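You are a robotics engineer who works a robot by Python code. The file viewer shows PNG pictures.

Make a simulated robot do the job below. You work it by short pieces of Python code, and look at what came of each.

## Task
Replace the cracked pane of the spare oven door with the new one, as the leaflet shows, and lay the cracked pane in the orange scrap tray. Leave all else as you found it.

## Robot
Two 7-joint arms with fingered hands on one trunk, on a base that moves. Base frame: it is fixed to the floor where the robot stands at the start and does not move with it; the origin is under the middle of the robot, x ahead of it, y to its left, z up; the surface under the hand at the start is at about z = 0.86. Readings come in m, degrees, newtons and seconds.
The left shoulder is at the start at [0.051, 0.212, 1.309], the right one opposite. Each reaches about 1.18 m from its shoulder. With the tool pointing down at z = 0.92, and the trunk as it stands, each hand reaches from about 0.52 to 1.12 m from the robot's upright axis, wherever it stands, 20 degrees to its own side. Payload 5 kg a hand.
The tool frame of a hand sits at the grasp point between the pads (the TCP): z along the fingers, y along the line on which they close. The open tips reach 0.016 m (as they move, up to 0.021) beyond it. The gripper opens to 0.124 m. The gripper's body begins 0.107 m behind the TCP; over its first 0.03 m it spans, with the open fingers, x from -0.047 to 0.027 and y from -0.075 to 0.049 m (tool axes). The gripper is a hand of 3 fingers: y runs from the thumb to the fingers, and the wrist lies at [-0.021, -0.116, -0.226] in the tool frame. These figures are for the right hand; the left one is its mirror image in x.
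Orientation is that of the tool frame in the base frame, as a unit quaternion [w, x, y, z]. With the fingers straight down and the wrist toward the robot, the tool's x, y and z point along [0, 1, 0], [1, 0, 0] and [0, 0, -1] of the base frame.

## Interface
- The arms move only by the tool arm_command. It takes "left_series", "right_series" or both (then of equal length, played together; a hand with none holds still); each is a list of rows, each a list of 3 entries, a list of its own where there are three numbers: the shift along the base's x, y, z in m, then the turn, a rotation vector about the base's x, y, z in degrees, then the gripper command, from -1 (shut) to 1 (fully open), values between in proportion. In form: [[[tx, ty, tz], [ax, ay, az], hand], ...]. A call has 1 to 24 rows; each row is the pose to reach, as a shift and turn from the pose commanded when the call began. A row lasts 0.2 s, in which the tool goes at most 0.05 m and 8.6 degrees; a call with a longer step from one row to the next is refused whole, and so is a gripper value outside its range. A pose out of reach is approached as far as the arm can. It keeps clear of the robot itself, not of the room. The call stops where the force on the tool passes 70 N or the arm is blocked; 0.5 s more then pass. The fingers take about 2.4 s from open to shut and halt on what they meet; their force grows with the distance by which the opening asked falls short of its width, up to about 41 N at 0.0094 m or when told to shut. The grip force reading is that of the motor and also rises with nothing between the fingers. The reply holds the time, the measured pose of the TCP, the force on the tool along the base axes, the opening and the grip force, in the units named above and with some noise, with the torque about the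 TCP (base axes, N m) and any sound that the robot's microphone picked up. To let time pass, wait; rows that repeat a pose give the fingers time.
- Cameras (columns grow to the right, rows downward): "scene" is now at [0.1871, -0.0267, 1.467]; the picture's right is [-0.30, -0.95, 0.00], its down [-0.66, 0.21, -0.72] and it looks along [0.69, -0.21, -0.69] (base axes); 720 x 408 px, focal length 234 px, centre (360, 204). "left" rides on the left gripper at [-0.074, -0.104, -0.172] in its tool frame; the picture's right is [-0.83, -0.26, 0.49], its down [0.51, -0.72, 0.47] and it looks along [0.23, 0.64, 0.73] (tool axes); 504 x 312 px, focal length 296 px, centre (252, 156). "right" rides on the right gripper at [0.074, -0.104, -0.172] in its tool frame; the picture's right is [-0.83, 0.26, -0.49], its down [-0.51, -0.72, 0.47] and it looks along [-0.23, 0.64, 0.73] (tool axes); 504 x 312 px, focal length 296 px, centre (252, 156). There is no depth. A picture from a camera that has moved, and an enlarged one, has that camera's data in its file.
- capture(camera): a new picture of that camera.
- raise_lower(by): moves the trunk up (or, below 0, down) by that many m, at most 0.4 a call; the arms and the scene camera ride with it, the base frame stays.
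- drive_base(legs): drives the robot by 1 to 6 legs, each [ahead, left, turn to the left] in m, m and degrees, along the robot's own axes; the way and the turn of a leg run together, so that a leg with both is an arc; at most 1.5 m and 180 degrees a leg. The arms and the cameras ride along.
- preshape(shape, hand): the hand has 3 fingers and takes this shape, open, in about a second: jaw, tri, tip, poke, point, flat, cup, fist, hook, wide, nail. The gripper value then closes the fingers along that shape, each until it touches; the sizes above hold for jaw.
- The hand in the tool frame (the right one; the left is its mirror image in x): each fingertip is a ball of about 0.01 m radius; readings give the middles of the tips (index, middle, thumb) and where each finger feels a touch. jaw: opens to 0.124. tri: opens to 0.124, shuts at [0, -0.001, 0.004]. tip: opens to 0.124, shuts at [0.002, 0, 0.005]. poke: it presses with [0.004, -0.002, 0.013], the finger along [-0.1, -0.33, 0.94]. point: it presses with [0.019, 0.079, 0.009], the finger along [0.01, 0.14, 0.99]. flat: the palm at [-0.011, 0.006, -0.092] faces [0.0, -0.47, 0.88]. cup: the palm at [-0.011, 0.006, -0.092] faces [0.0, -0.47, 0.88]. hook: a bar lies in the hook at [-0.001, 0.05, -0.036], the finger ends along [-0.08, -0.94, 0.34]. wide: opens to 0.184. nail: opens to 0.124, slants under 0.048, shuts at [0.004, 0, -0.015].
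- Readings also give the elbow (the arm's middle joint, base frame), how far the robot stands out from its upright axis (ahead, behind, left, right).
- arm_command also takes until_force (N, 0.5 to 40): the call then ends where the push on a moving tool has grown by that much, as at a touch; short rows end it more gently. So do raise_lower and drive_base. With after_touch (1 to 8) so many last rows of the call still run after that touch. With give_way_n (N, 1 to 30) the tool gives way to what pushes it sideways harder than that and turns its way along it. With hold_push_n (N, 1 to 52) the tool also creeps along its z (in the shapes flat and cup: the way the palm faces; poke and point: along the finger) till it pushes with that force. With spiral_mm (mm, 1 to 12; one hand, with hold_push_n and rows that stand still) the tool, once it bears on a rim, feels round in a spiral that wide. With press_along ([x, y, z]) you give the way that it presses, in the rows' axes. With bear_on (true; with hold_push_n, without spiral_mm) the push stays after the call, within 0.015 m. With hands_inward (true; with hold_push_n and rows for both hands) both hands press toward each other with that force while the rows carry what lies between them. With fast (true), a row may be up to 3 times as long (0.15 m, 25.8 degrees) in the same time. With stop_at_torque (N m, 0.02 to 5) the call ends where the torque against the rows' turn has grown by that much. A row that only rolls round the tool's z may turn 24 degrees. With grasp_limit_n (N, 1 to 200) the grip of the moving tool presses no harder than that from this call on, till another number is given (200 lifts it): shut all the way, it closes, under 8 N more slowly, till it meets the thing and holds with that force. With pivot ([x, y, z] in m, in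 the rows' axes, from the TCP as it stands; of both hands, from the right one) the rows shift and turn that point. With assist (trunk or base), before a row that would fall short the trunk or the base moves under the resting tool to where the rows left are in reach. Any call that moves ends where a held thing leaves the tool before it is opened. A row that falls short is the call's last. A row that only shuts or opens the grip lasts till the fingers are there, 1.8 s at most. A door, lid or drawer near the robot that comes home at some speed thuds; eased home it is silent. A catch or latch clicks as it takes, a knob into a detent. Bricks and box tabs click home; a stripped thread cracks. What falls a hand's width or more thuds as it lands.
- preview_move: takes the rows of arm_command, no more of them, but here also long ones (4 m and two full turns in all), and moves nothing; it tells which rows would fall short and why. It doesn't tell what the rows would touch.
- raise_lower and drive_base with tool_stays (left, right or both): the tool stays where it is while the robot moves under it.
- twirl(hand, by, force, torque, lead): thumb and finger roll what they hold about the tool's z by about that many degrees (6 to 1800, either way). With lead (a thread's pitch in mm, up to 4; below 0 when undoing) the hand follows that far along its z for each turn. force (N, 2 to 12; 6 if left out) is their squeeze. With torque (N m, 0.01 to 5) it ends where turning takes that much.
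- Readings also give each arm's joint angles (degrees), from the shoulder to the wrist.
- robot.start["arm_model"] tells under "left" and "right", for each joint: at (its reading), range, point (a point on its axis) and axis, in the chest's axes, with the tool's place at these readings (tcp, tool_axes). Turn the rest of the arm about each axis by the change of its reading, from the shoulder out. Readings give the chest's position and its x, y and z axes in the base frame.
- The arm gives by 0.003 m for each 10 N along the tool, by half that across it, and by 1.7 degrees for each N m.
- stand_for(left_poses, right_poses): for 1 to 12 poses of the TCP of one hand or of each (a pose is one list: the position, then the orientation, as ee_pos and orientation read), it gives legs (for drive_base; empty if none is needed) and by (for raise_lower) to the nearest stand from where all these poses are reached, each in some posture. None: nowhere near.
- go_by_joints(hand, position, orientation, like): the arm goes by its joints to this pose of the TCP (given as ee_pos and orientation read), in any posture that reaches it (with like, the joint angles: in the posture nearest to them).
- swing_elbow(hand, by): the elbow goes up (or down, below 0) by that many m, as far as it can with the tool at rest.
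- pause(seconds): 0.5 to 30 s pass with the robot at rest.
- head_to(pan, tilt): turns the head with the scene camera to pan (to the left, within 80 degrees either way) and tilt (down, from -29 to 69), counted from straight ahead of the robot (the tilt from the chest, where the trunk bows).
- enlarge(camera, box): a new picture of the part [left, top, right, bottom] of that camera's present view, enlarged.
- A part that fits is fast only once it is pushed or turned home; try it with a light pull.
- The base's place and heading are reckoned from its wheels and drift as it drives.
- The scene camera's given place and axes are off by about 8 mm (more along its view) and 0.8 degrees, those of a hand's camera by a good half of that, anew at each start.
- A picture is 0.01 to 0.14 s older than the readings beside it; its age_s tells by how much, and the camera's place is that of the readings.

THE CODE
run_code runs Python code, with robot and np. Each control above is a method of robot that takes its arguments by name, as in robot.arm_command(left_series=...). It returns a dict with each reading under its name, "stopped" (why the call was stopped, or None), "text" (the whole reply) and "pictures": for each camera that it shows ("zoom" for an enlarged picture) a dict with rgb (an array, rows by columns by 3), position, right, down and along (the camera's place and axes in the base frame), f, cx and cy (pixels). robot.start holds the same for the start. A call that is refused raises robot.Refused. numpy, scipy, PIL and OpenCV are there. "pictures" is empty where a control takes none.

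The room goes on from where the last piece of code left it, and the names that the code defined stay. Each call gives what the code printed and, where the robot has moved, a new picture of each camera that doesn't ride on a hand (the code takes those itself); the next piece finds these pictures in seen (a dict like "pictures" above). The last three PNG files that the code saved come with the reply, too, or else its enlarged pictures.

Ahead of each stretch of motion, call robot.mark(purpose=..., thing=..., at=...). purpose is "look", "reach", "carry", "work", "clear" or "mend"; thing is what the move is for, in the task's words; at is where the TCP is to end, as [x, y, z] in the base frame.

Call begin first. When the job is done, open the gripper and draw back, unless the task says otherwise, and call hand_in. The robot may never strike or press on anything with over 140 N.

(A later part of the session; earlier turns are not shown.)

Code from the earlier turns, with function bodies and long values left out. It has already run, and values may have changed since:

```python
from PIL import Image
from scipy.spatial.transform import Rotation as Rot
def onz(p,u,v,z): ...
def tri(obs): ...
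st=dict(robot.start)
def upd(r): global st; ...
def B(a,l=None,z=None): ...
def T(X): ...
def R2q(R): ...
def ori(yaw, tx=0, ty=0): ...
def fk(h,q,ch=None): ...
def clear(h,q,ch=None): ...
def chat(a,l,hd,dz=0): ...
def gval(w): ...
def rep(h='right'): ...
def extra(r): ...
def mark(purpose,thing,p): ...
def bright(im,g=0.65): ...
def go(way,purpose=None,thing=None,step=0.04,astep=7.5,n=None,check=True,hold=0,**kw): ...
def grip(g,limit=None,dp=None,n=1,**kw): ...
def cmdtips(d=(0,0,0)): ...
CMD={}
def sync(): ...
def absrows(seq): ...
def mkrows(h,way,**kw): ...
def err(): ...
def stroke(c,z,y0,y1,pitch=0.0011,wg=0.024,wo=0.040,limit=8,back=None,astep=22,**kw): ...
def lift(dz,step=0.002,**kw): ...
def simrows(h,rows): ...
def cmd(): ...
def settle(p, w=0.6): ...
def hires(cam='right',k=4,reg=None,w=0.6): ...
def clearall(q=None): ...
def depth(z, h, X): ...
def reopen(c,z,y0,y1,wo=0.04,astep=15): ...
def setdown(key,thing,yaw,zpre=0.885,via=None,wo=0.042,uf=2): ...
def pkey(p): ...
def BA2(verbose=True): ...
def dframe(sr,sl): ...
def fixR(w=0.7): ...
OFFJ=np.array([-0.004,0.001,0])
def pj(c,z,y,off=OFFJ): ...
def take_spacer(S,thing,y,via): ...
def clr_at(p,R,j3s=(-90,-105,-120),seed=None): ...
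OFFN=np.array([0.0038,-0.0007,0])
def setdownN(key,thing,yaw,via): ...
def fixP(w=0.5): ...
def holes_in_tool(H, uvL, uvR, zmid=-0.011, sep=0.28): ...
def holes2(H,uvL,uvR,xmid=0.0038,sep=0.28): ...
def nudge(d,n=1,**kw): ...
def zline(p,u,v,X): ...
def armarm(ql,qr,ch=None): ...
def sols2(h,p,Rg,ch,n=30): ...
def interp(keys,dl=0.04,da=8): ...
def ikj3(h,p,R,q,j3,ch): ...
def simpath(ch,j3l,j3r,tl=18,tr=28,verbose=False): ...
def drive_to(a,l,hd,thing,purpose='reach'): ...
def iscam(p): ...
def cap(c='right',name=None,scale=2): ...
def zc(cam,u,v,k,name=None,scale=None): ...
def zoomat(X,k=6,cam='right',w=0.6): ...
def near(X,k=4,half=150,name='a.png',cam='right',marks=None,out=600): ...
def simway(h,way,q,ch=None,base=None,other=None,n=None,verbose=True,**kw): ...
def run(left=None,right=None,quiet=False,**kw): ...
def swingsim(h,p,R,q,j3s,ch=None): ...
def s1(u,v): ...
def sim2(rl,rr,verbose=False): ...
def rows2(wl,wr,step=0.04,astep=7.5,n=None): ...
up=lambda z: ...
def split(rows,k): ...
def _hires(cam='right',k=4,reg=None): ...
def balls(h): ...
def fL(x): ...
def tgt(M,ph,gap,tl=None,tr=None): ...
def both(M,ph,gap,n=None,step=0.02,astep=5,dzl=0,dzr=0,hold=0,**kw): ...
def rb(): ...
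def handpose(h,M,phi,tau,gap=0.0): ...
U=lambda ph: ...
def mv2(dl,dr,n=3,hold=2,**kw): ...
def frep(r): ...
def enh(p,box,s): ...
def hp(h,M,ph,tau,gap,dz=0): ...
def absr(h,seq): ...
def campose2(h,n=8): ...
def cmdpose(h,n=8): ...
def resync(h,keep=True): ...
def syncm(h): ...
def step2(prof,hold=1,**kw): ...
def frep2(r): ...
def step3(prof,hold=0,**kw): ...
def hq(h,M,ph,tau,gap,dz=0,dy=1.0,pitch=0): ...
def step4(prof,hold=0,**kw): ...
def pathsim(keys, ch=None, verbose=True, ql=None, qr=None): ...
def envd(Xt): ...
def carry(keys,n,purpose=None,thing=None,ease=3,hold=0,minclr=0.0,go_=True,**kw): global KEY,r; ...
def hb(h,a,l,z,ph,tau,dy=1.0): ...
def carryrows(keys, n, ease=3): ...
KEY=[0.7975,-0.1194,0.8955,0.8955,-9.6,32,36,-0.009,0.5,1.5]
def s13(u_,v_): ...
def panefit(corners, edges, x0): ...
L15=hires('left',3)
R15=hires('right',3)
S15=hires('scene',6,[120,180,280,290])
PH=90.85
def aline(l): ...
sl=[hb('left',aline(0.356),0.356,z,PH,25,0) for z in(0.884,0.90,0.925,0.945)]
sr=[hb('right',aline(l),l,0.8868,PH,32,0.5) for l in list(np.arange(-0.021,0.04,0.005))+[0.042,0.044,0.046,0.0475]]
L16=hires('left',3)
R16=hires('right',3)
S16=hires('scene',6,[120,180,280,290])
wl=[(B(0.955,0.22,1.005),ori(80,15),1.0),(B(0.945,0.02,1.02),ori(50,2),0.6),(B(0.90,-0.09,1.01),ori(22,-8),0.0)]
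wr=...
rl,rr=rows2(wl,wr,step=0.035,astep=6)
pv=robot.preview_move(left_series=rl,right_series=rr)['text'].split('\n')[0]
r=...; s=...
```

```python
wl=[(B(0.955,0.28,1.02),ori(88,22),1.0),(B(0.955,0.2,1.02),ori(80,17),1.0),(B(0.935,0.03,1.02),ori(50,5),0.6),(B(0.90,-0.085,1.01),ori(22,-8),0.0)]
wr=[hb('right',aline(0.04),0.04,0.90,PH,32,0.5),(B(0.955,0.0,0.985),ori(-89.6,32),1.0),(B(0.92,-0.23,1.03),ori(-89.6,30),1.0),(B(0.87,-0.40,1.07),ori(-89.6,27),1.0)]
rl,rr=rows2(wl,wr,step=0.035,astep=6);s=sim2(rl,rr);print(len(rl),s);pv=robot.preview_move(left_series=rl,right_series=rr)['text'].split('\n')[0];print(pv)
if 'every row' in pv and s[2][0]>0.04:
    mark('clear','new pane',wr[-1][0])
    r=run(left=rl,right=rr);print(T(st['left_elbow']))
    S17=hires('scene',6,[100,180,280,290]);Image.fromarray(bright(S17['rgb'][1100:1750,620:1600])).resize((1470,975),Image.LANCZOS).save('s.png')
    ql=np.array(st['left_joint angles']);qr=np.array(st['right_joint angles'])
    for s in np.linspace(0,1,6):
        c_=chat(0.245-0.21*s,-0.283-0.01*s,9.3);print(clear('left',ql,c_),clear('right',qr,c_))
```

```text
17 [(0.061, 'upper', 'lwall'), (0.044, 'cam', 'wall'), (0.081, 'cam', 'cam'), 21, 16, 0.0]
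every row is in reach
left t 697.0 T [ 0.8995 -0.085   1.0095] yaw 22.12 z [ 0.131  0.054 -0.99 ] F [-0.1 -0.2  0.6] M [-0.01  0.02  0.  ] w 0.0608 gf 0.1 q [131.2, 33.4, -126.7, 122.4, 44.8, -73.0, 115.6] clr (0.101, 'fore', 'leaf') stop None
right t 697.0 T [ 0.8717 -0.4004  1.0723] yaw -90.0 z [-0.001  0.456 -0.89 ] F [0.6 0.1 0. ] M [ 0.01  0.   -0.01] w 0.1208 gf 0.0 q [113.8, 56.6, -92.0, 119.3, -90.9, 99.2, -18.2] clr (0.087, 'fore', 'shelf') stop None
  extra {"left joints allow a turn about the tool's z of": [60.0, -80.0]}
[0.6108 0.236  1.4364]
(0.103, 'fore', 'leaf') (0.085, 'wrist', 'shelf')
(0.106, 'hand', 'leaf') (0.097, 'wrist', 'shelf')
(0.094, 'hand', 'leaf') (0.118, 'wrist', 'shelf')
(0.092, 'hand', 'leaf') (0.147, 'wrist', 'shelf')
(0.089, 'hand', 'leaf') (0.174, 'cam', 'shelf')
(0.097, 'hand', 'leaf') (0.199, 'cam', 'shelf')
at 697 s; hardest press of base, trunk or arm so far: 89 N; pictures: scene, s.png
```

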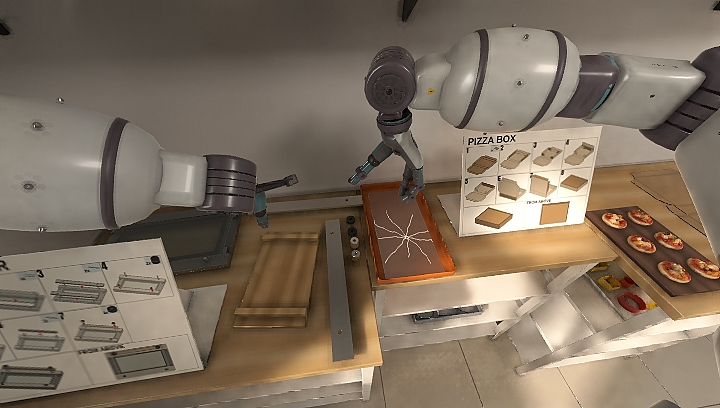

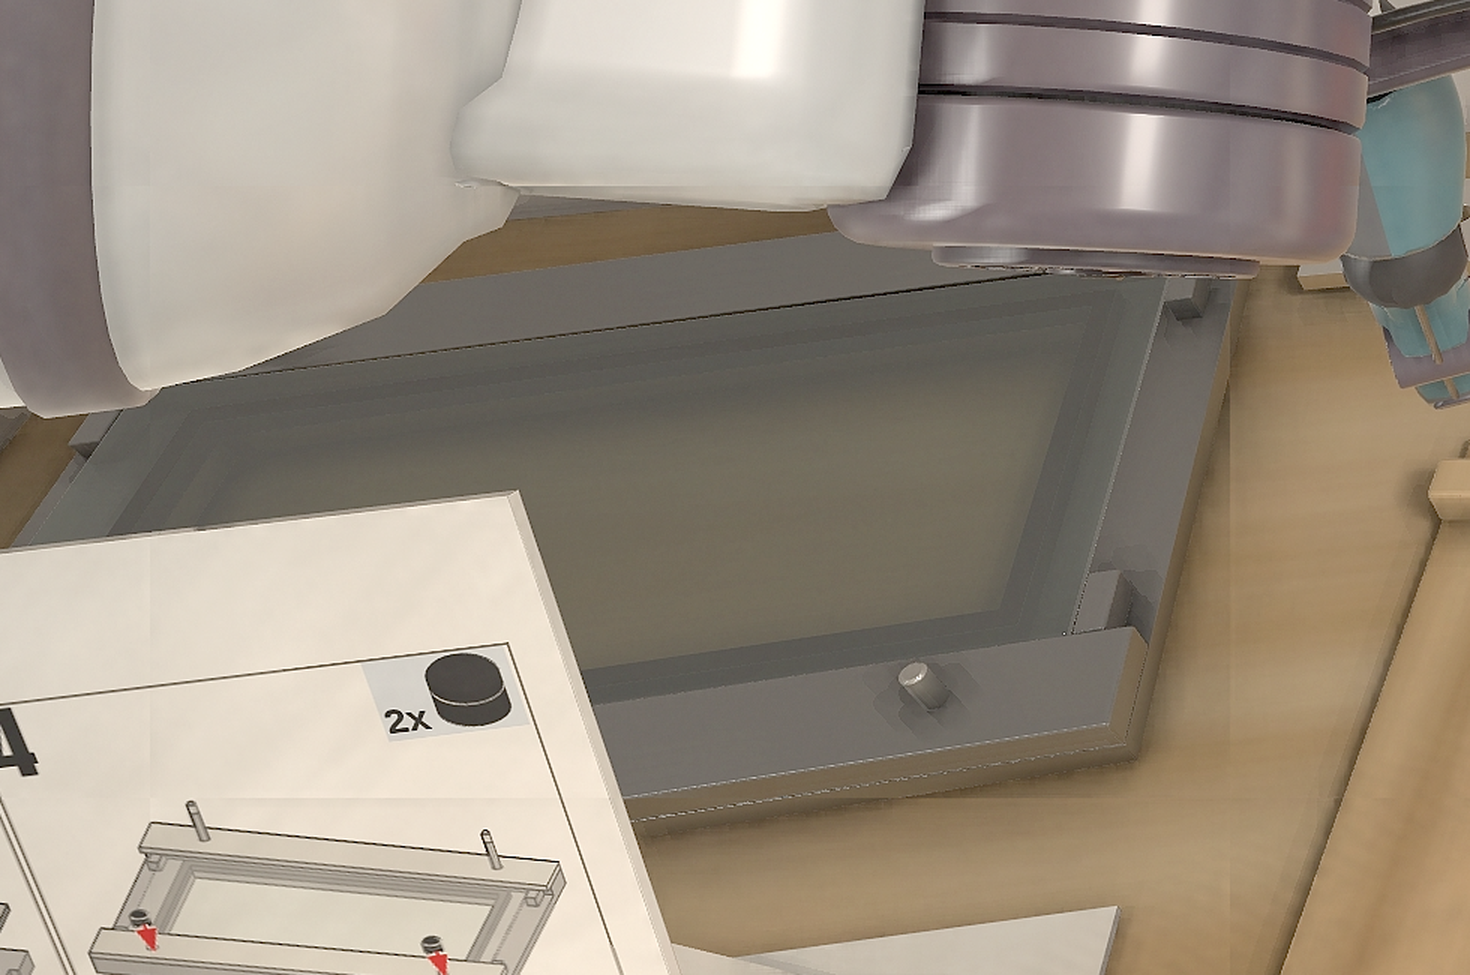

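```python
r=drive_to(0.037,-0.293,9.5,'new pane',purpose='clear');resync('left',keep=False);resync('right',keep=False)
q=np.array(st['left_joint angles']);o=swingsim('left',*CMD['left'],q,range(-120,-20,12));print(o[:,5].round(),min(clear('left',x) for x in o))
mark('clear','new pane',CMD['left'][0])
r=upd(robot.swing_elbow(hand='left',by=-0.4));rep('left');print(T(st['left_elbow']))
r=upd(robot.swing_elbow(hand='left',by=float(0.915-st['left_elbow'][2])));rep('left');print(T(st['left_elbow']))
way=[(B(0.56,0.0,0.955),ori(22,0),-0.5),(B(0.475,0.06,0.89),ori(20,5),None),(B(0.40,0.05,0.78),ori(14,3),None),(B(0.255,-0.007,0.68),ori(9.5,0),None)]
q1,rows=simway('left',way,np.array(st['left_joint angles']),other=np.array(st['right_joint angles']))
pv=robot.preview_move(left_series=rows)['text'].split('\n')[0];print(pv)
```

```text
stand [ 0.0352 -0.2921  0.    ] 9.7
right t 699.3 T [ 0.6614 -0.4082  1.0705] yaw -89.76 z [-0.002  0.456 -0.89 ] F [-0.6 -0.9 -0.5] M [ 0.02 -0.01 -0.03] w 0.1208 gf 0.1 q [113.8, 56.6, -92.0, 119.3, -90.9, 99.2, -18.3] clr (0.203, 'cam', 'shelf') stop None
left t 699.3 T [ 0.6888 -0.0934  1.0097] yaw 22.53 z [ 0.131  0.055 -0.99 ] F [ 0.5 -0.3 -0.2] M [0.02 0.03 0.01] w 0.0608 gf 0.1 q [131.2, 33.4, -126.8, 122.4, 44.8, -73.0, 115.6] clr (0.092, 'hand', 'leaf') stop None
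[ -77.  -84.  -89.  -94.  -98. -102. -105. -107. -107.] (0.093, 'hand', 'leaf')
left t 702.6 T [ 0.6878 -0.093   1.0102] yaw 22.54 z [ 0.13   0.053 -0.99 ] F [-0.5  0.4 -1. ] M [0.03 0.   0.01] w 0.0608 gf 0.0 q [67.7, 33.3, -52.9, 122.4, 17.3, -103.8, 68.0] clr (0.094, 'hand', 'leaf') stop None
[0.3231 0.2146 1.0409]
left t 704.3 T [ 0.6874 -0.0925  1.0094] yaw 22.54 z [ 0.13   0.053 -0.99 ] F [ 0.  -0.3  0.7] M [-0.08  0.03 -0.04] w 0.0608 gf 0.0 q [49.4, 13.6, -28.8, 122.3, -3.8, -107.1, 39.5] clr (0.093, 'hand', 'leaf') stop None
[0.2841 0.0619 0.9133]
([0.67, -0.08, 1.0], (0.086, 'hand', 'leaf'), (0.178, 'cam', 'hand'), 7, np.float64(0.0), [48.0, 15.0, -28.0, 124.0, -3.0, -108.0, 39.0])
([0.59, -0.02, 0.97], (0.076, 'hand', 'leaf'), (0.272, 'cam', 'hand'), 6, np.float64(0.0), [37.0, 22.0, -19.0, 133.0, 6.0, -109.0, 37.0])
([0.5, 0.04, 0.91], (0.105, 'hand', 'leaf'), (0.273, 'upper', 'upper'), 7, np.float64(0.0), [23.0, 29.0, -9.0, 137.0, 14.0, -103.0, 35.0])
([0.43, 0.05, 0.83], (0.075, 'hand', 'table'), (0.273, 'upper', 'upper'), 5, np.float64(0.0), [5.0, 32.0, -3.0, 139.0, 14.0, -87.0, 32.0])
([0.36, 0.03, 0.75], (0.126, 'hand', 'table'), (0.273, 'upper', 'upper'), 6, np.float64(0.0), [-12.0, 31.0, -3.0, 138.0, 7.0, -69.0, 30.0])
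([0.27, -0.0, 0.69], (0.218, 'hand', 'table'), (0.273, 'upper', 'upper'), 8, np.float64(0.0), [-27.0, 27.0, -5.0, 136.0, -3.0, -52.0, 30.0])
([0.26, -0.01, 0.68], (0.233, 'hand', 'table'), (0.273, 'upper', 'upper'), 9, np.float64(0.0), [-29.0, 27.0, -5.0, 135.0, -5.0, -49.0, 30.0])
every row is in reach
at 704 s; hardest press of base, trunk or arm so far: 89 N; pictures: scene
```

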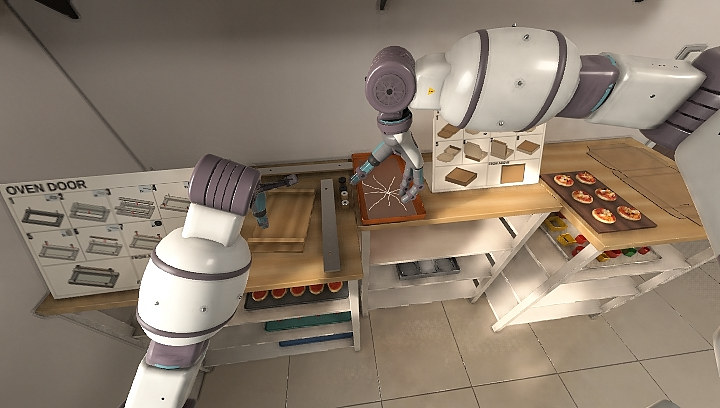

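```python
mark('clear','new pane',B(0.255,-0.007,0.68))
r=run(left=rows);print(T(st['left_elbow']))
q0=np.array(st['right_joint angles']);chO=chat(0.258,-0.04,19.3)
for tg,yw in [((0.70,-0.45,1.03),-10),((0.70,-0.45,1.03),30),((0.714,-0.448,1.02),80)]:
    q1=np.array([99.3,66.5,-87.5,106.7,105.7,-52.6,-38.9])
    for y_ in np.linspace(80,yw,8): q1,e=ikj3('right',B(*tg),ori(y_),q1,-100,None)
    print(tg,yw,q1.round(),round(e,4),clear('right',q1),'at old stand',T(fk('right',q1,chO)[0]).round(3),clear('right',q1,chO))
    print('   ',[(T(fk('right',q0+(q1-q0)*s)[0]).round(2).tolist(),clear('right',q0+(q1-q0)*s)[0]) for s in np.linspace(0,1,7)[1:-1]])
# postures for the later work
q=q1
for nm,p_,y_ in [('farpick',(1.04,-0.185,0.87),-3),('farplace',(1.055,0.23,0.88),0)]:
    q1=np.array([99.3,66.5,-87.5,106.7,105.7,-52.6,-38.9])
    for yy in np.linspace(80,y_,8): q1,e=ikj3('right',B(*p_),ori(yy),q1,-100,chO)
    print(nm,q1.round(),round(e,4),clear('right',q1,chO))
```

```text
left t 708.7 T [ 0.2545 -0.0082  0.6792] yaw 9.5 z [ 0.    -0.003 -1.   ] F [ 0.2  0.3 -0.5] M [-0.    0.03  0.01] w 0.0285 gf 0.1 q [-29.3, 25.6, -4.8, 135.1, -4.1, -48.3, 28.5] clr (0.232, 'hand', 'table') stop None
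  extra {"left joints allow a turn about the tool's z of": [290.0, -30.0]}
[-0.2895  0.0742  0.9988]
(0.7, -0.45, 1.03) -10 [ 112.   64. -100.  128.   48.  -81.   89.] 0.0 (0.242, 'hand', 'table') at old stand [ 0.942 -0.083  1.03 ] (0.096, 'cam', 'leaf')
    [([0.61, -0.28, 1.1], 0.233), ([0.62, -0.2, 1.18], 0.252), ([0.68, -0.19, 1.23], 0.266), ([0.76, -0.25, 1.2], 0.234), ([0.77, -0.34, 1.12], 0.246)]
(0.7, -0.45, 1.03) 30 [ 112.   72. -100.  124.   62.  -53.   42.] 0.0002 (0.242, 'hand', 'table') at old stand [ 0.942 -0.083  1.03 ] (0.119, 'fore', 'shelf')
    [([0.6, -0.3, 1.1], 0.228), ([0.61, -0.23, 1.17], 0.243), ([0.67, -0.23, 1.23], 0.25), ([0.76, -0.28, 1.21], 0.251), ([0.78, -0.37, 1.13], 0.252)]
(0.714, -0.448, 1.02) 80 [ 112.   67. -100.  107.  111.  -51.  -40.] 0.0002 (0.222, 'wrist', 'shelf') at old stand [ 0.955 -0.078  1.02 ] (0.081, 'wrist', 'wall')
    [([0.59, -0.29, 1.12], 0.215), ([0.63, -0.22, 1.23], 0.211), ([0.76, -0.24, 1.28], 0.203), ([0.86, -0.32, 1.22], 0.202), ([0.85, -0.41, 1.09], 0.209)]
farpick [  96.   68. -100.  110.   37.  -61.   84.] 0.0 (0.022, 'hand', 'wall')
farplace [ 100.   22. -100.   83.   44.  -74.   93.] 0.0 (0.023, 'hand', 'wall')
at 709 s; hardest press of base, trunk or arm so far: 89 N; pictures: scene
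```

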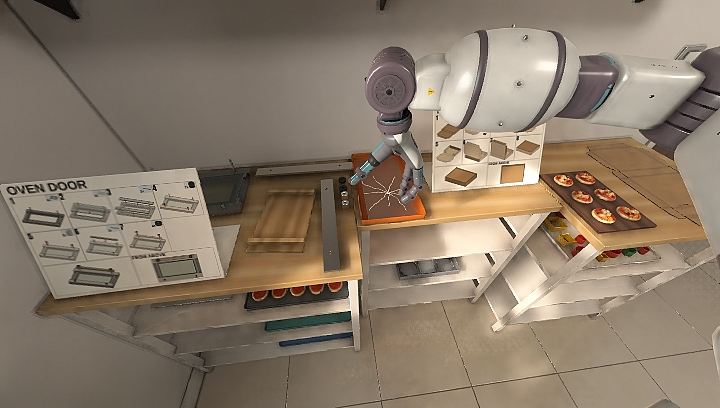

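```python
pt=B(0.71,-0.49,1.03);Rg=ori(-11)
q1,e=ikj3('right',pt,Rg,[112,64,-100,128,48,-81,89],-100,None);print(q1.round())
mark('reach','far strip',pt)
r=upd(robot.go_by_joints(hand='right',position=[float(x) for x in pt],orientation=[float(x) for x in R2q(Rg)],like=[float(x) for x in q1]))
CMD['right']=(pt,Rg);rep();extra(r)
qr=np.array(st['right_joint angles']);ql=np.array(st['left_joint angles']);ok=qr[5]<0
for s in np.linspace(0,1,6):
    c_=chat(0.035+0.223*s,-0.292+0.252*s,9.7+9.6*s);a_,b_=clear('left',ql,c_),clear('right',qr,c_);print(a_,b_);ok&=min(a_[0],b_[0])>0.03
if ok:
    r=drive_to(0.2576,-0.04,19.3,'far strip');resync('right',keep=False)
```

```text
[ 112.   68. -100.  127.   49.  -78.   86.]
right t 714.3 T [ 0.7096 -0.4904  1.0295] yaw -10.69 z [ 0.003  0.003 -1.   ] F [-0.2 -0.9 -0.7] M [-0.02 -0.01 -0.01] w 0.1208 gf 0.1 q [107.4, 68.8, -94.0, 127.0, 48.1, -79.4, 84.0] clr (0.233, 'hand', 'pizza') stop None
(0.229, 'hand', 'table') (0.233, 'hand', 'pizza')
(0.195, 'hand', 'table') (0.246, 'hand', 'table')
(0.161, 'hand', 'table') (0.214, 'wrist', 'shelf')
(0.127, 'hand', 'table') (0.184, 'wrist', 'shelf')
(0.093, 'hand', 'table') (0.15, 'hand', 'wall')
(0.059, 'hand', 'table') (0.105, 'hand', 'wall')
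stand [ 0.2657 -0.0418  0.    ] 18.4
right t 717.0 T [ 0.9609 -0.1304  1.0298] yaw -2.42 z [-0.001 -0.001 -1.   ] F [ 0.3  0.9 -0.2] M [-0.02  0.02 -0.01] w 0.1208 gf 0.0 q [107.5, 68.5, -94.0, 126.9, 48.4, -80.0, 84.3] clr (0.102, 'hand', 'wall') stop None
left t 717.0 T [0.4375 0.2774 0.6801] yaw 18.27 z [ 0.  0. -1.] F [-0.3  0.4  0.6] M [0.03 0.   0.  ] w 0.0285 gf 0.0 q [-29.3, 25.6, -4.7, 135.3, -4.0, -48.4, 28.5] clr (0.052, 'hand', 'table') stop None
at 717 s; hardest press of base, trunk or arm so far: 89 N; pictures: scene
```

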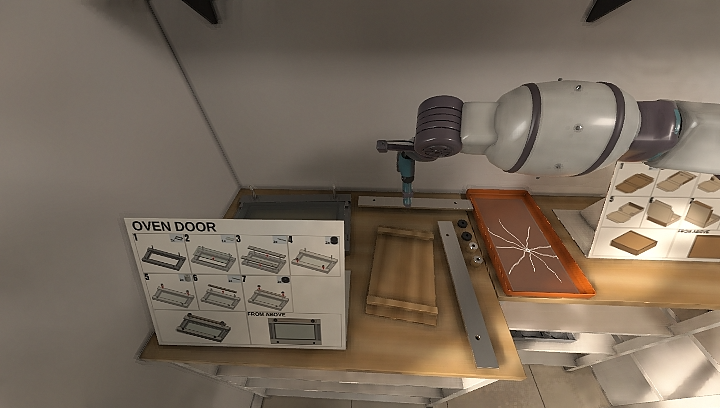

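```python
S20=hires('scene',6,[120,180,520,380])
Image.fromarray(bright(S20['rgb'][1280:2120,720:2120])).save('a.png')
Image.fromarray(bright(S20['rgb'][1080:1800,1380:3000])).save('s.png')
R20=hires('right',3);Image.fromarray(bright(R20['rgb'])).save('r.png')
print(OFFJ,OFFN)
```

```text
[-0.004  0.001  0.   ] [ 0.0038 -0.0007  0.    ]
at 717 s; hardest press of base, trunk or arm so far: 89 N; pictures: a.png, s.png, r.png
```

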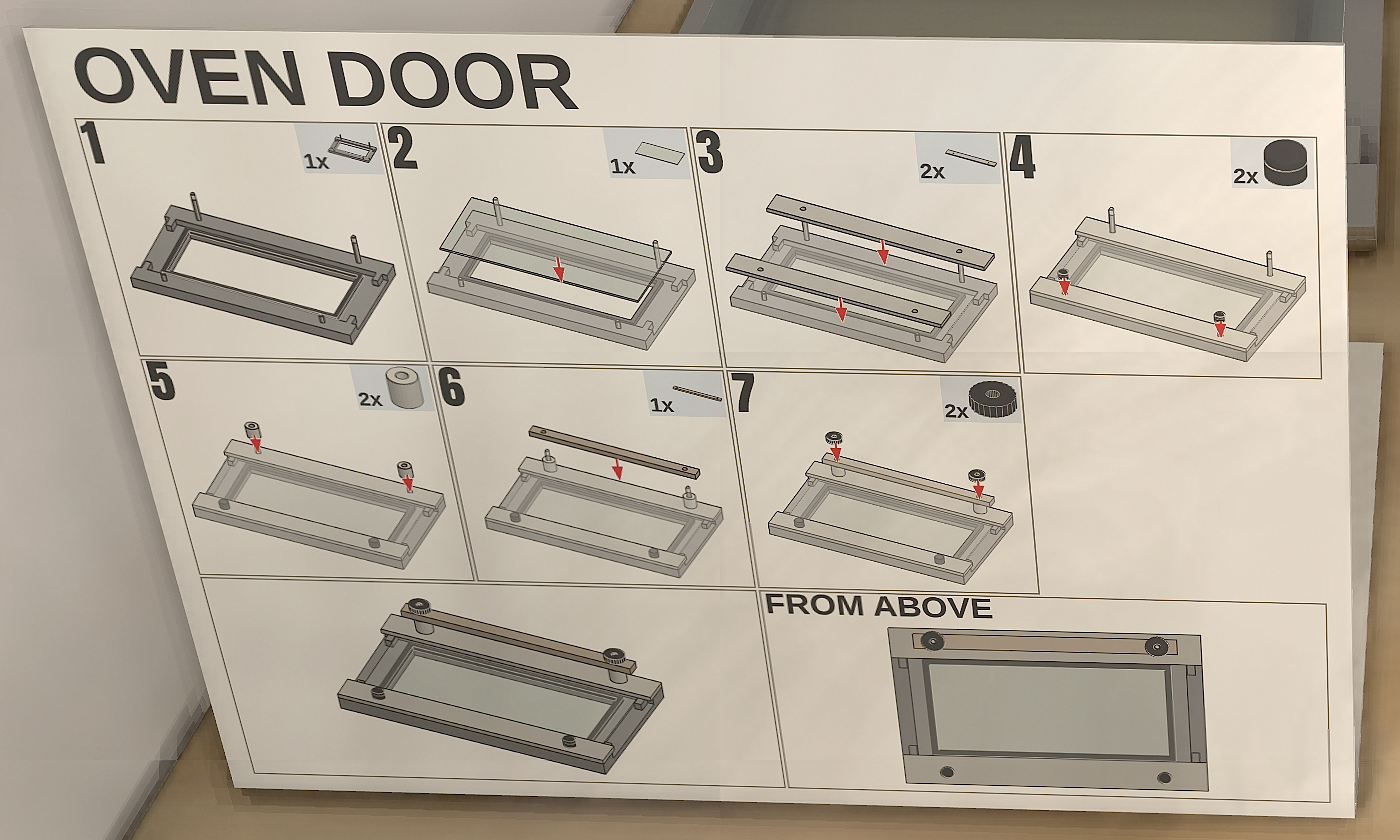

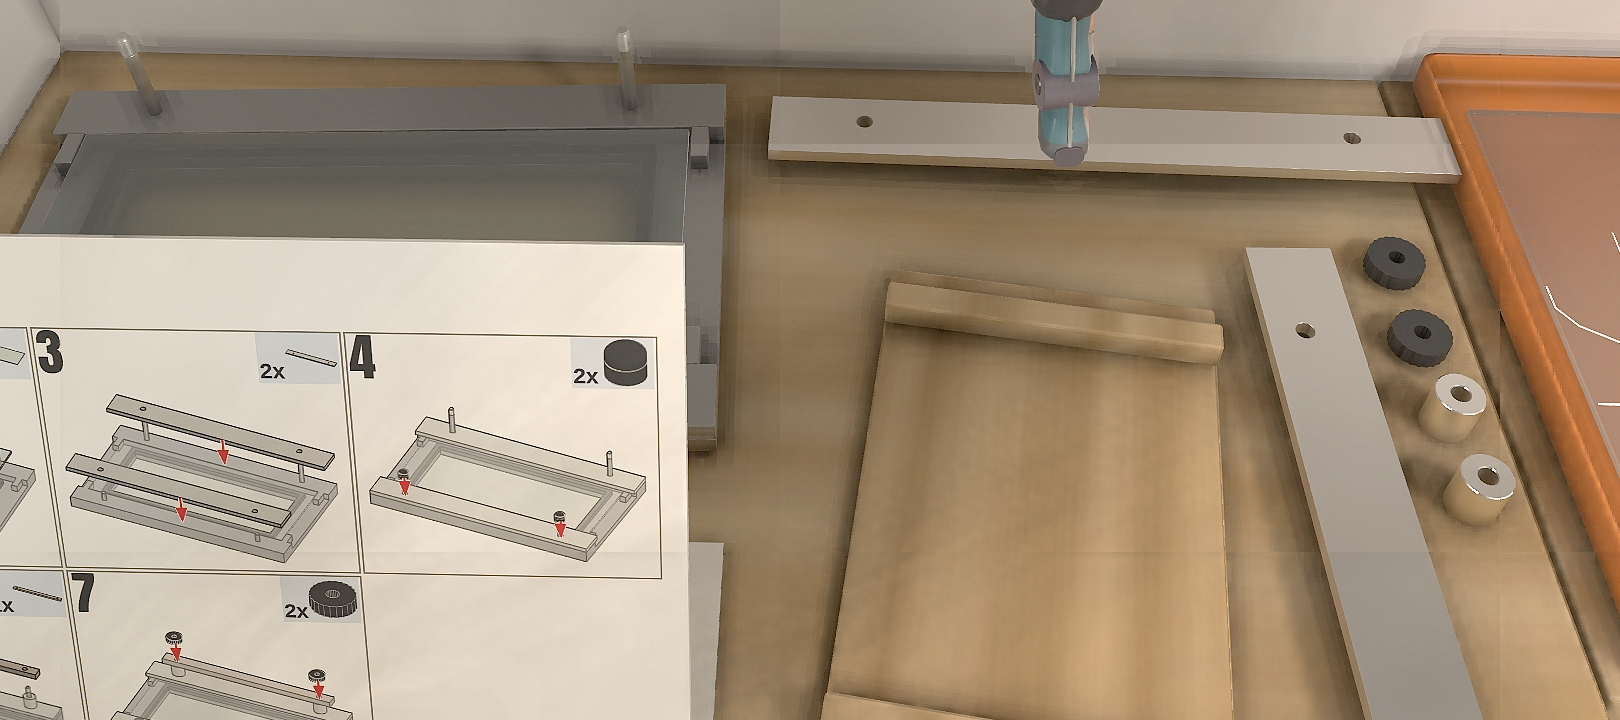

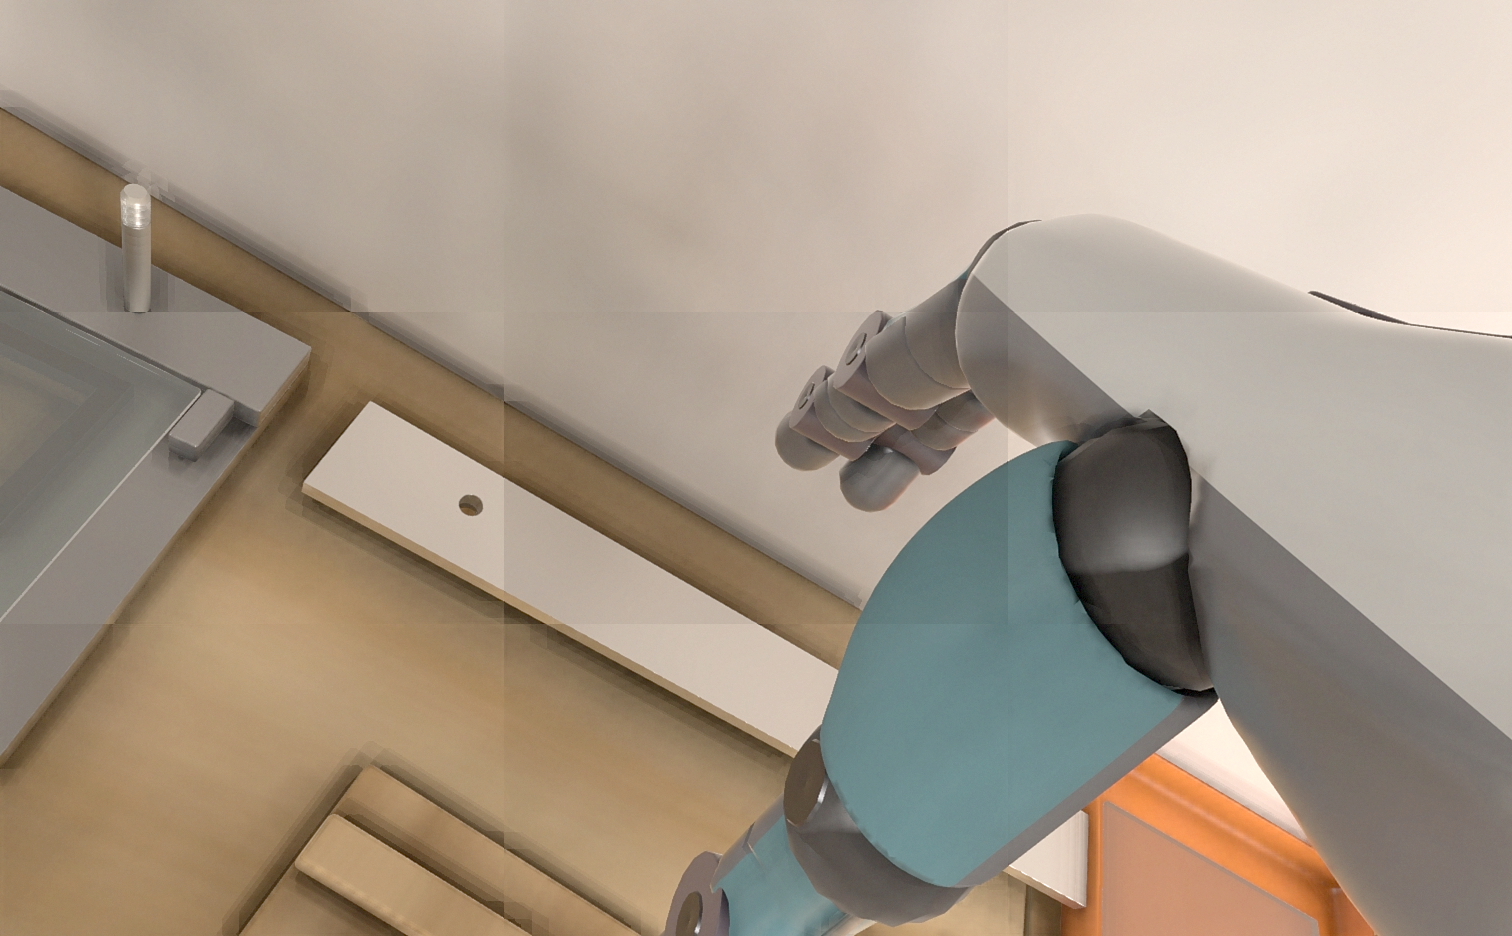

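```python
def s20(u_,v_): return (S20,1380+u_,1080+v_)
for k,o in {'SR':[s20(624,31),(R20,133,191)],'fsL':[s20(864,121),(R20,471,505)],'c far-left':[s20(773,96),(R20,371,402)],'c near-left':[s20(769,150),(R20,303,483)],'c far-right':[s20(1439,118),(R20,1087,812)],'c near-right':[s20(1459,174),(R20,1086,900)]}.items():
    X,e=tri(o);print(k,T(X).round(4),np.round(e,4))
for k,(u_,v_,z) in {'SL':(123,37,0.9438),'SR':(624,31,0.9438),'fsL':(864,121,0.878),'fsR':(1352,138,0.878),'nsFar':(1305,330,0.8785),'nutR':(1396,257,0.873),'nutL':(1422,332,0.873),'spR':(1461,394,0.885),'spL':(1489,476,0.885),'wall1':(400,60,0.86),'wall2':(1300,80,0.86)}.items(): print(k,T(onz(*s20(u_,v_),z)).round(4))
print('R: fsL',T(onz(R20,471,505,0.878)).round(4),'SR',T(onz(R20,133,191,0.9438)).round(4),'wall',T(onz(R20,500,398,0.86)).round(4),T(onz(R20,850,603,0.86)).round(4))
```

```text
SR [1.0568 0.0838 0.945 ] [0.0013 0.0013]
fsL [ 1.0489 -0.0525  0.8797] [0.0003 0.0003]
c far-left [1.0703 0.0008 0.8805] [0.0003 0.0003]
c near-left [1.0252 0.0035 0.8805] [0.0007 0.0007]
c far-right [ 1.0515 -0.3921  0.8744] [0.0009 0.0009]
c near-right [ 1.0078 -0.3898  0.8737] [0.0002 0.0002]
SL [1.0553 0.3633 0.9438]
SR [1.0567 0.0831 0.9438]
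fsL [ 1.0506 -0.053   0.878 ]
fsR [ 1.033 -0.335  0.878]
nsFar [ 0.8944 -0.2706  0.8785]
nutR [ 0.947  -0.3351  0.873 ]
nutL [ 0.8967 -0.3327  0.873 ]
spR [ 0.8501 -0.3326  0.885 ]
spL [ 0.8047 -0.3298  0.885 ]
wall1 [1.1286 0.2387 0.86  ]
wall2 [ 1.1025 -0.3278  0.86  ]
R: fsL [ 1.0499 -0.0522  0.878 ] SR [1.059  0.0856 0.9438] wall [ 1.1181 -0.0409  0.86  ] [ 1.1077 -0.2425  0.86  ]
at 717 s; hardest press of base, trunk or arm so far: 89 N; pictures: none, as the robot has not moved
```

```python
OFFS=np.array([-0.002,0.0,0.0])
Cs=B(1.0387,-0.1944,0);ys=-3.0
r=go([(pj(B(1.02,-0.18,0),0.965,ys,OFFS),ori(ys),gval(0.075)),(pj(Cs,0.92,ys,OFFS),ori(ys),gval(0.064)),(pj(Cs,0.895,ys,OFFS),ori(ys),gval(0.062))],'reach','far strip',step=0.022)
print(st['right_fingertips'],[T(x).round(4) for x in balls('right')])
R21=hires('right',3);Image.fromarray(bright(R21['rgb'])).save('r.png')
```

```text
right t 719.3 T [ 1.0389 -0.1912  0.8949] yaw -3.08 z [ 0.01   0.002 -1.   ] F [-3.1  0.5  0.1] M [ 0.01 -0.11 -0.11] w 0.0544 gf 0.0 q [97.9, 68.6, -99.0, 112.1, 38.4, -62.6, 82.7] clr (0.024, 'hand', 'wall') stop None
  extra {'right_touch': [None, [-0.0168, 0.0768, -0.042], None]}
[[0.0082, 0.036, 0.0044], [-0.0154, 0.0348, 0.0043], [0.002, -0.0339, 0.0031]] [array([ 1.0753, -0.1849,  0.8909]), array([ 1.0729, -0.2084,  0.8909]), array([ 1.0052, -0.1874,  0.8915])]
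at 719 s; hardest press of base, trunk or arm so far: 89 N; pictures: scene, r.png
```

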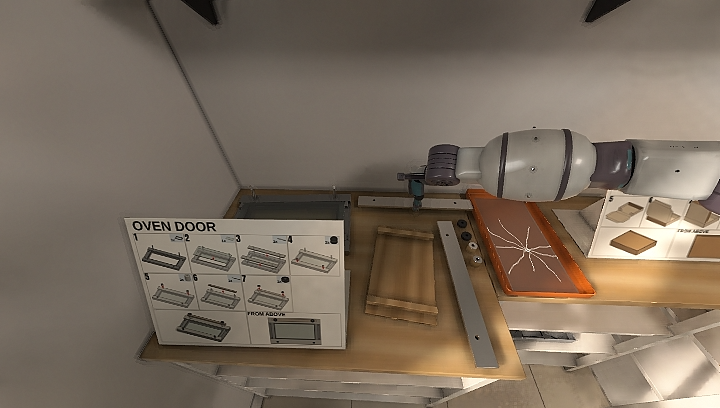

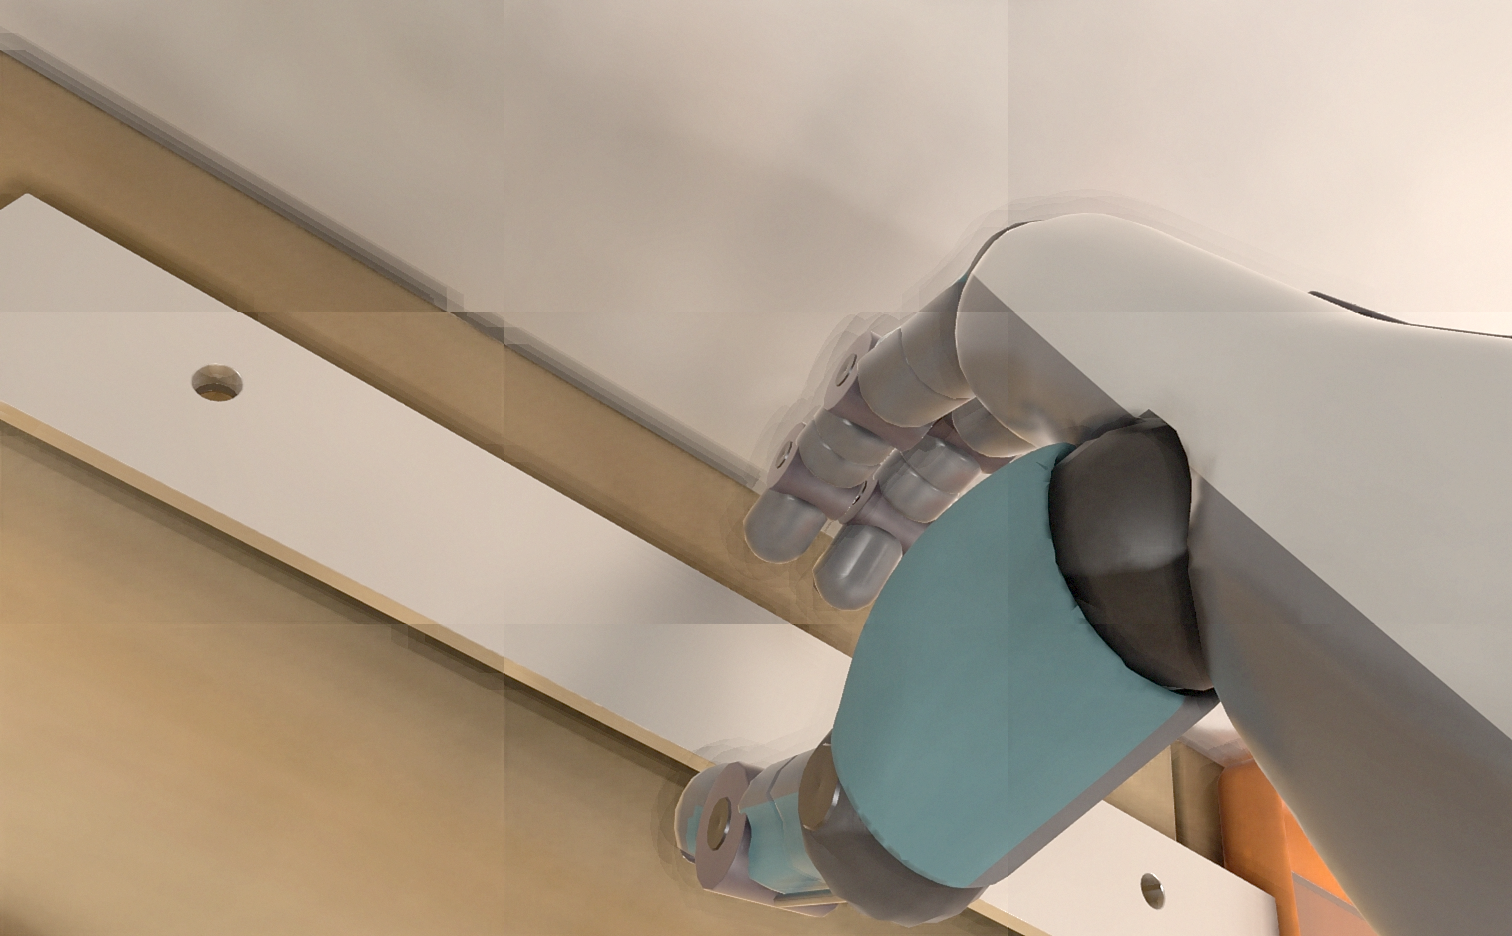

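```python
for nm,uv in [('far',(28,194)),('far',(848,657)),('near',(0,403)),('near',(700,763)),('holeL',(217,382)),('holeR',(1153,890)),('far',(1275,897))]: print(nm,T(onz(R21,*uv,0.878)).round(4))
print(T(cmd()),T(cmdpose('right')[0]),err())
```

```text
far [1.0728 0.0018 0.878 ]
far [ 1.0587 -0.2209  0.878 ]
near [ 1.0255 -0.0252  0.878 ]
near [ 1.0144 -0.1858  0.878 ]
holeL [ 1.0507 -0.0523  0.878 ]
holeR [ 1.0329 -0.3343  0.878 ]
far [ 1.0483 -0.3899  0.878 ]
[ 1.0388 -0.1924  0.895 ] [ 1.0386 -0.1934  0.894 ] ('read', array([ 0.1,  1.2, -0.1]), array([ 0.11, -0.56, -0.08]), 'cam', array([ 0.2, -0.1,  0.2]), array([-0.03, -0.36, -0.04]))
at 719 s; hardest press of base, trunk or arm so far: 89 N; pictures: scene
```

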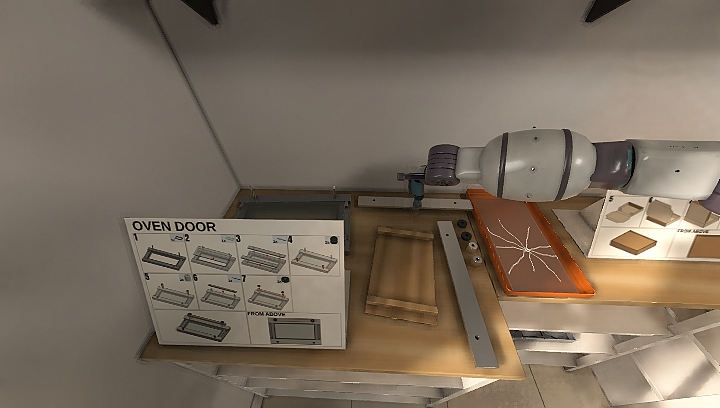

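```python
ys=-3.6;Cs=B(1.0352,-0.1932,0)
r=go([(pj(Cs,0.893,ys,OFFS),ori(ys,-3),None),(pj(Cs,0.8785,ys,OFFS),ori(ys,-3),None)],'reach','far strip',step=0.005,astep=3)
print([T(x).round(4) for x in balls('right')])
if T(r['right_force'])[2]<2.5:
    mark('carry','far strip',cmd()+up(0.05))
    r=grip(-1,18,dp=B(0.001,0,0),n=3);print(st['right_fingertips'],[T(x).round(4) for x in balls('right')])
```

```text
right t 720.9 T [ 1.0361 -0.1912  0.8785] yaw -3.65 z [ 0.05  -0.005 -0.999] F [ 0.4 -0.1 -0.2] M [0.01 0.03 0.02] w 0.0626 gf 0.0 q [95.6, 68.2, -99.2, 112.7, 33.0, -62.7, 86.7] clr (0.031, 'hand', 'wall') stop None
[array([ 1.0768, -0.186 ,  0.8748]), array([ 1.0755, -0.2104,  0.875 ]), array([ 0.994 , -0.1885,  0.872 ])]
right t 722.0 T [ 1.0368 -0.1901  0.8802] yaw -3.65 z [ 0.05  -0.005 -0.999] F [-0.1 -0.2  1.2] M [ 0.02  0.   -0.03] w 0.038 gf 7.0 q [95.7, 68.2, -99.1, 112.5, 33.1, -62.6, 86.6] clr (0.028, 'hand', 'wall') stop None
  extra {'right_mean force': [0.09, -0.05, 0.35], 'right_touch': [[0.0084, 0.0203, 0.0053], [-0.016, 0.0191, 0.0049], [0.0001, -0.0243, 0.0049]]}
[[0.0081, 0.0284, 0.0052], [-0.0155, 0.0278, 0.0057], [0.0006, -0.034, 0.0043]] [array([ 1.0659, -0.1839,  0.8764]), array([ 1.0638, -0.2074,  0.8759]), array([ 1.0032, -0.1874,  0.8742])]
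at 722 s; hardest press of base, trunk or arm so far: 89 N; pictures: scene
```

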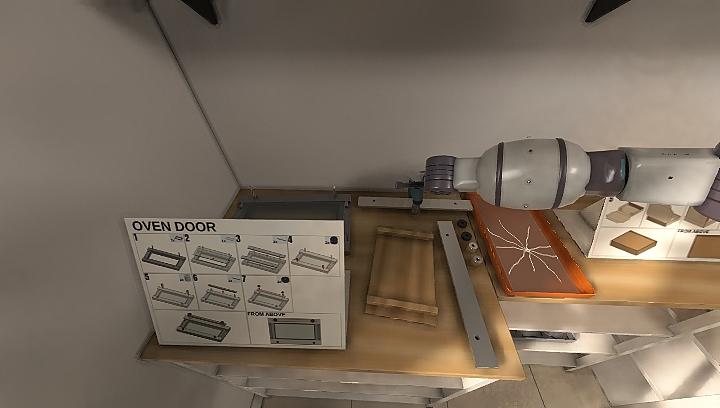

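```python
r=grip(-1,18,n=2)
r=go([(cmd()+up(0.008),None,None),(cmd()+up(0.03)+B(-0.003,0.008,0),None,None)],step=0.006)
print(st['right_fingertips'])
R22=hires('right',4);Image.fromarray(bright(R22['rgb'])).resize((1512,936),Image.LANCZOS).save('r.png')
```

```text
right t 722.7 T [ 1.0366 -0.1902  0.8797] yaw -3.65 z [ 0.05  -0.005 -0.999] F [-0.  -0.4  0. ] M [-0.03 -0.04 -0.01] w 0.038 gf 17.9 q [95.6, 68.2, -99.2, 112.5, 33.1, -62.6, 86.6] clr (0.029, 'hand', 'wall') stop None
  extra {'right_mean force': [0.19, -0.29, 0.22], 'right_touch': [[0.0083, 0.0207, 0.0045], [-0.0157, 0.0216, 0.0037], [0.0, -0.0234, 0.0033]]}
right t 724.4 T [ 1.0337 -0.183   0.9083] yaw -3.65 z [ 0.05  -0.005 -0.999] F [-0.7  0.5 -1.4] M [ 0.04 -0.03  0.01] w 0.0372 gf 18.0 q [97.1, 68.7, -97.4, 114.7, 35.4, -65.4, 85.1] clr (0.034, 'hand', 'wall') stop None
  extra {'right_touch': [[0.0074, 0.0193, 0.0054], [-0.0163, 0.0219, 0.0055], [0.0001, -0.0244, 0.0045]]}
[[0.0075, 0.027, 0.0045], [-0.0159, 0.0278, 0.0055], [0.0003, -0.0322, 0.0035]]
at 724 s; hardest press of base, trunk or arm so far: 89 N; pictures: scene, r.png
```

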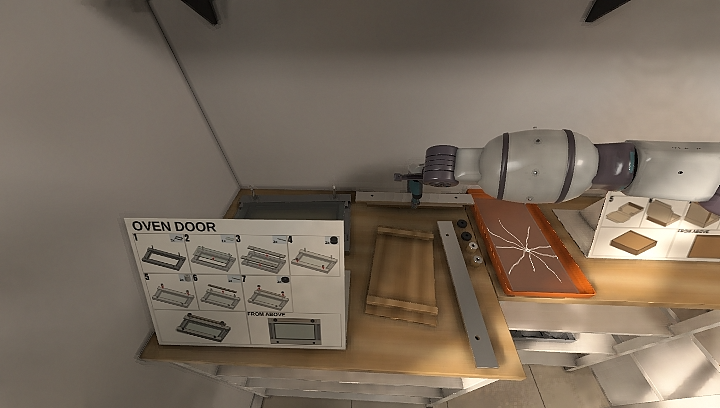

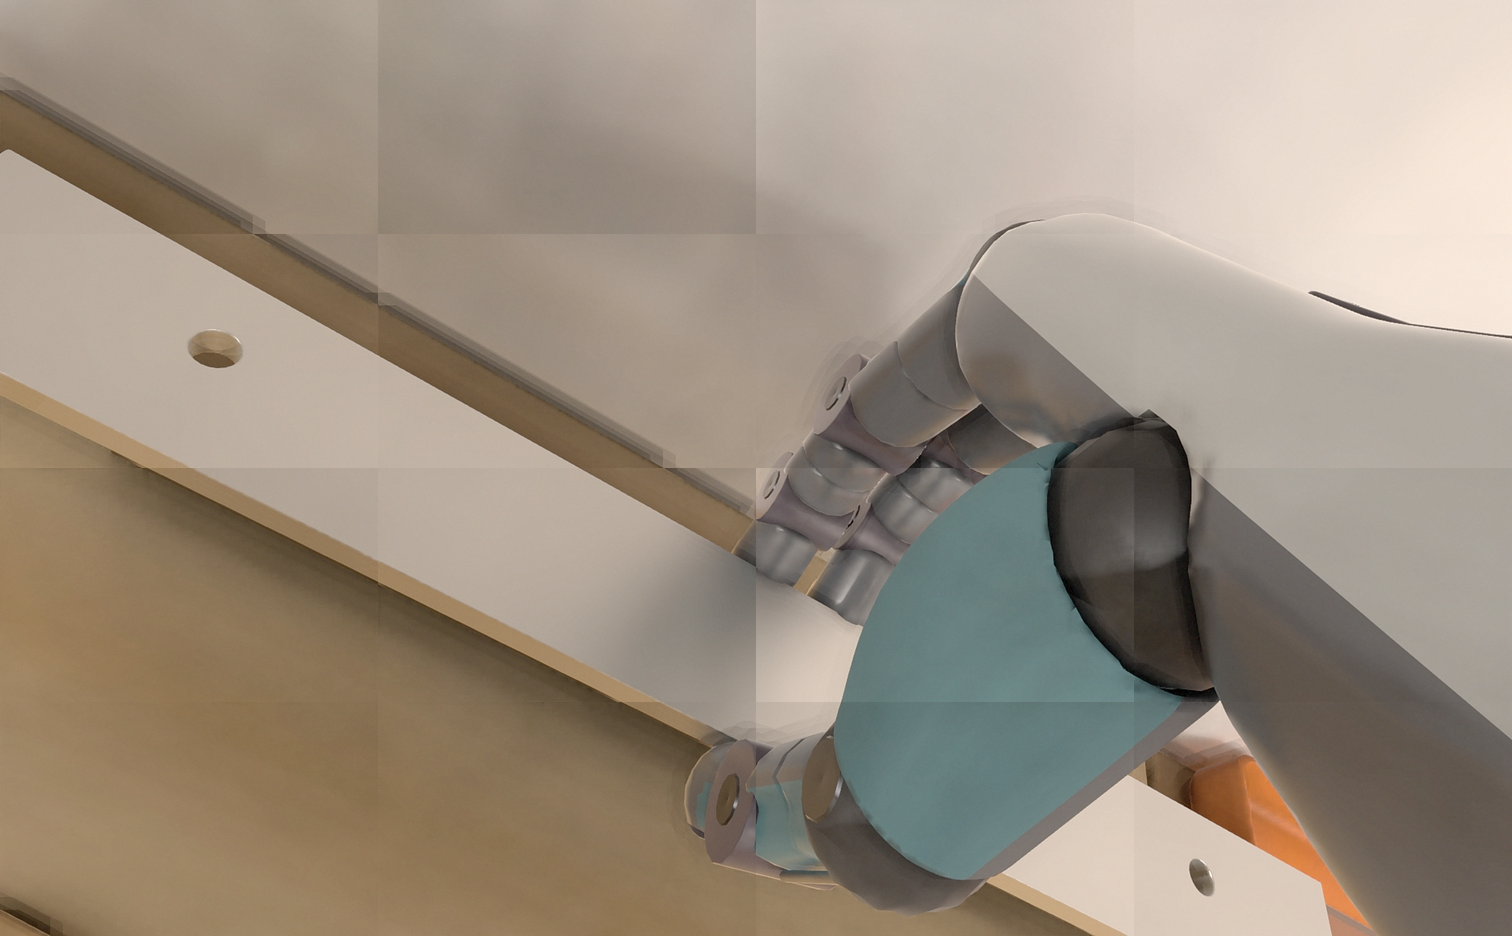

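```python
hL,hR=holes_in_tool(R22,(215*4/3,349*4/3),(1202*4/3,877*4/3),zmid=0.002);print(hL.round(4),hR.round(4))
def fitpose(hL,hR,PL,PR,tx):
    # tool pose that brings tool points hL,hR onto PL,PR; tx = lean about the line
    d=T(PL-PR);yw=np.degrees(np.arctan2(-d[0],d[1]));R0=ori(yw if hL[0]>hR[0] else yw+180,tx)
    a=R0@(hL-hR);b=PL-PR;ax=np.cross(a,b)/np.linalg.norm(a)/np.linalg.norm(b)
    R=Rot.from_rotvec(ax).as_matrix()@R0
    return (PL+PR)/2-R@(hL+hR)/2,R
SR=B(1.058,0.0845,0.9438);SL=B(1.0545,0.3645,0.9438)
ph_,Rh=fitpose(hL,hR,SL+up(0.017),SR+up(0.017),-3);print(T(ph_))
way=[(B(1.03,-0.15,0.965),None,None),(B(1.035,0.0,0.985),Rh,None),(ph_+B(-0.005,-0.05,0.015),Rh,None),(ph_,Rh,None)]
print(simrows('right',mkrows('right',way,step=0.03)))
r=go(way,'carry','far strip',step=0.03,check=0.012)
if r:
    R23=hires('right',4);Image.fromarray(bright(R23['rgb'])).resize((1512,936),Image.LANCZOS).save('r.png')
    S23=hires('scene',6,[230,160,370,230]);Image.fromarray(bright(S23['rgb'][960:1360,1380:2220])).resize((1680,800),Image.LANCZOS).save('s.png')
```

```text
[0.1421 0.0056 0.0077] [-0.1376  0.0006 -0.0037]
[1.0532 0.2221 0.9625]
(((0.029, 'hand', 'wall'), 36, np.float64(0.0)), 27, np.float64(0.0), array([102.,  25., -93.,  91.,  42., -79.,  90.]))
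right t 728.1 T [1.0535 0.2204 0.9632] yaw 1.56 z [ 0.057  0.044 -0.997] F [ 0.5 -1.1 -1.1] M [0.04 0.01 0.  ] w 0.0371 gf 18.4 q [101.8, 25.3, -93.4, 91.0, 41.5, -78.5, 90.8] clr (0.029, 'hand', 'wall') stop None
  extra {'right_touch': [[0.0086, 0.02, 0.0052], [-0.0163, 0.02, 0.005], [0.0011, -0.0251, 0.0045]]}
at 728 s; hardest press of base, trunk or arm so far: 89 N; pictures: scene, r.png, s.png
```

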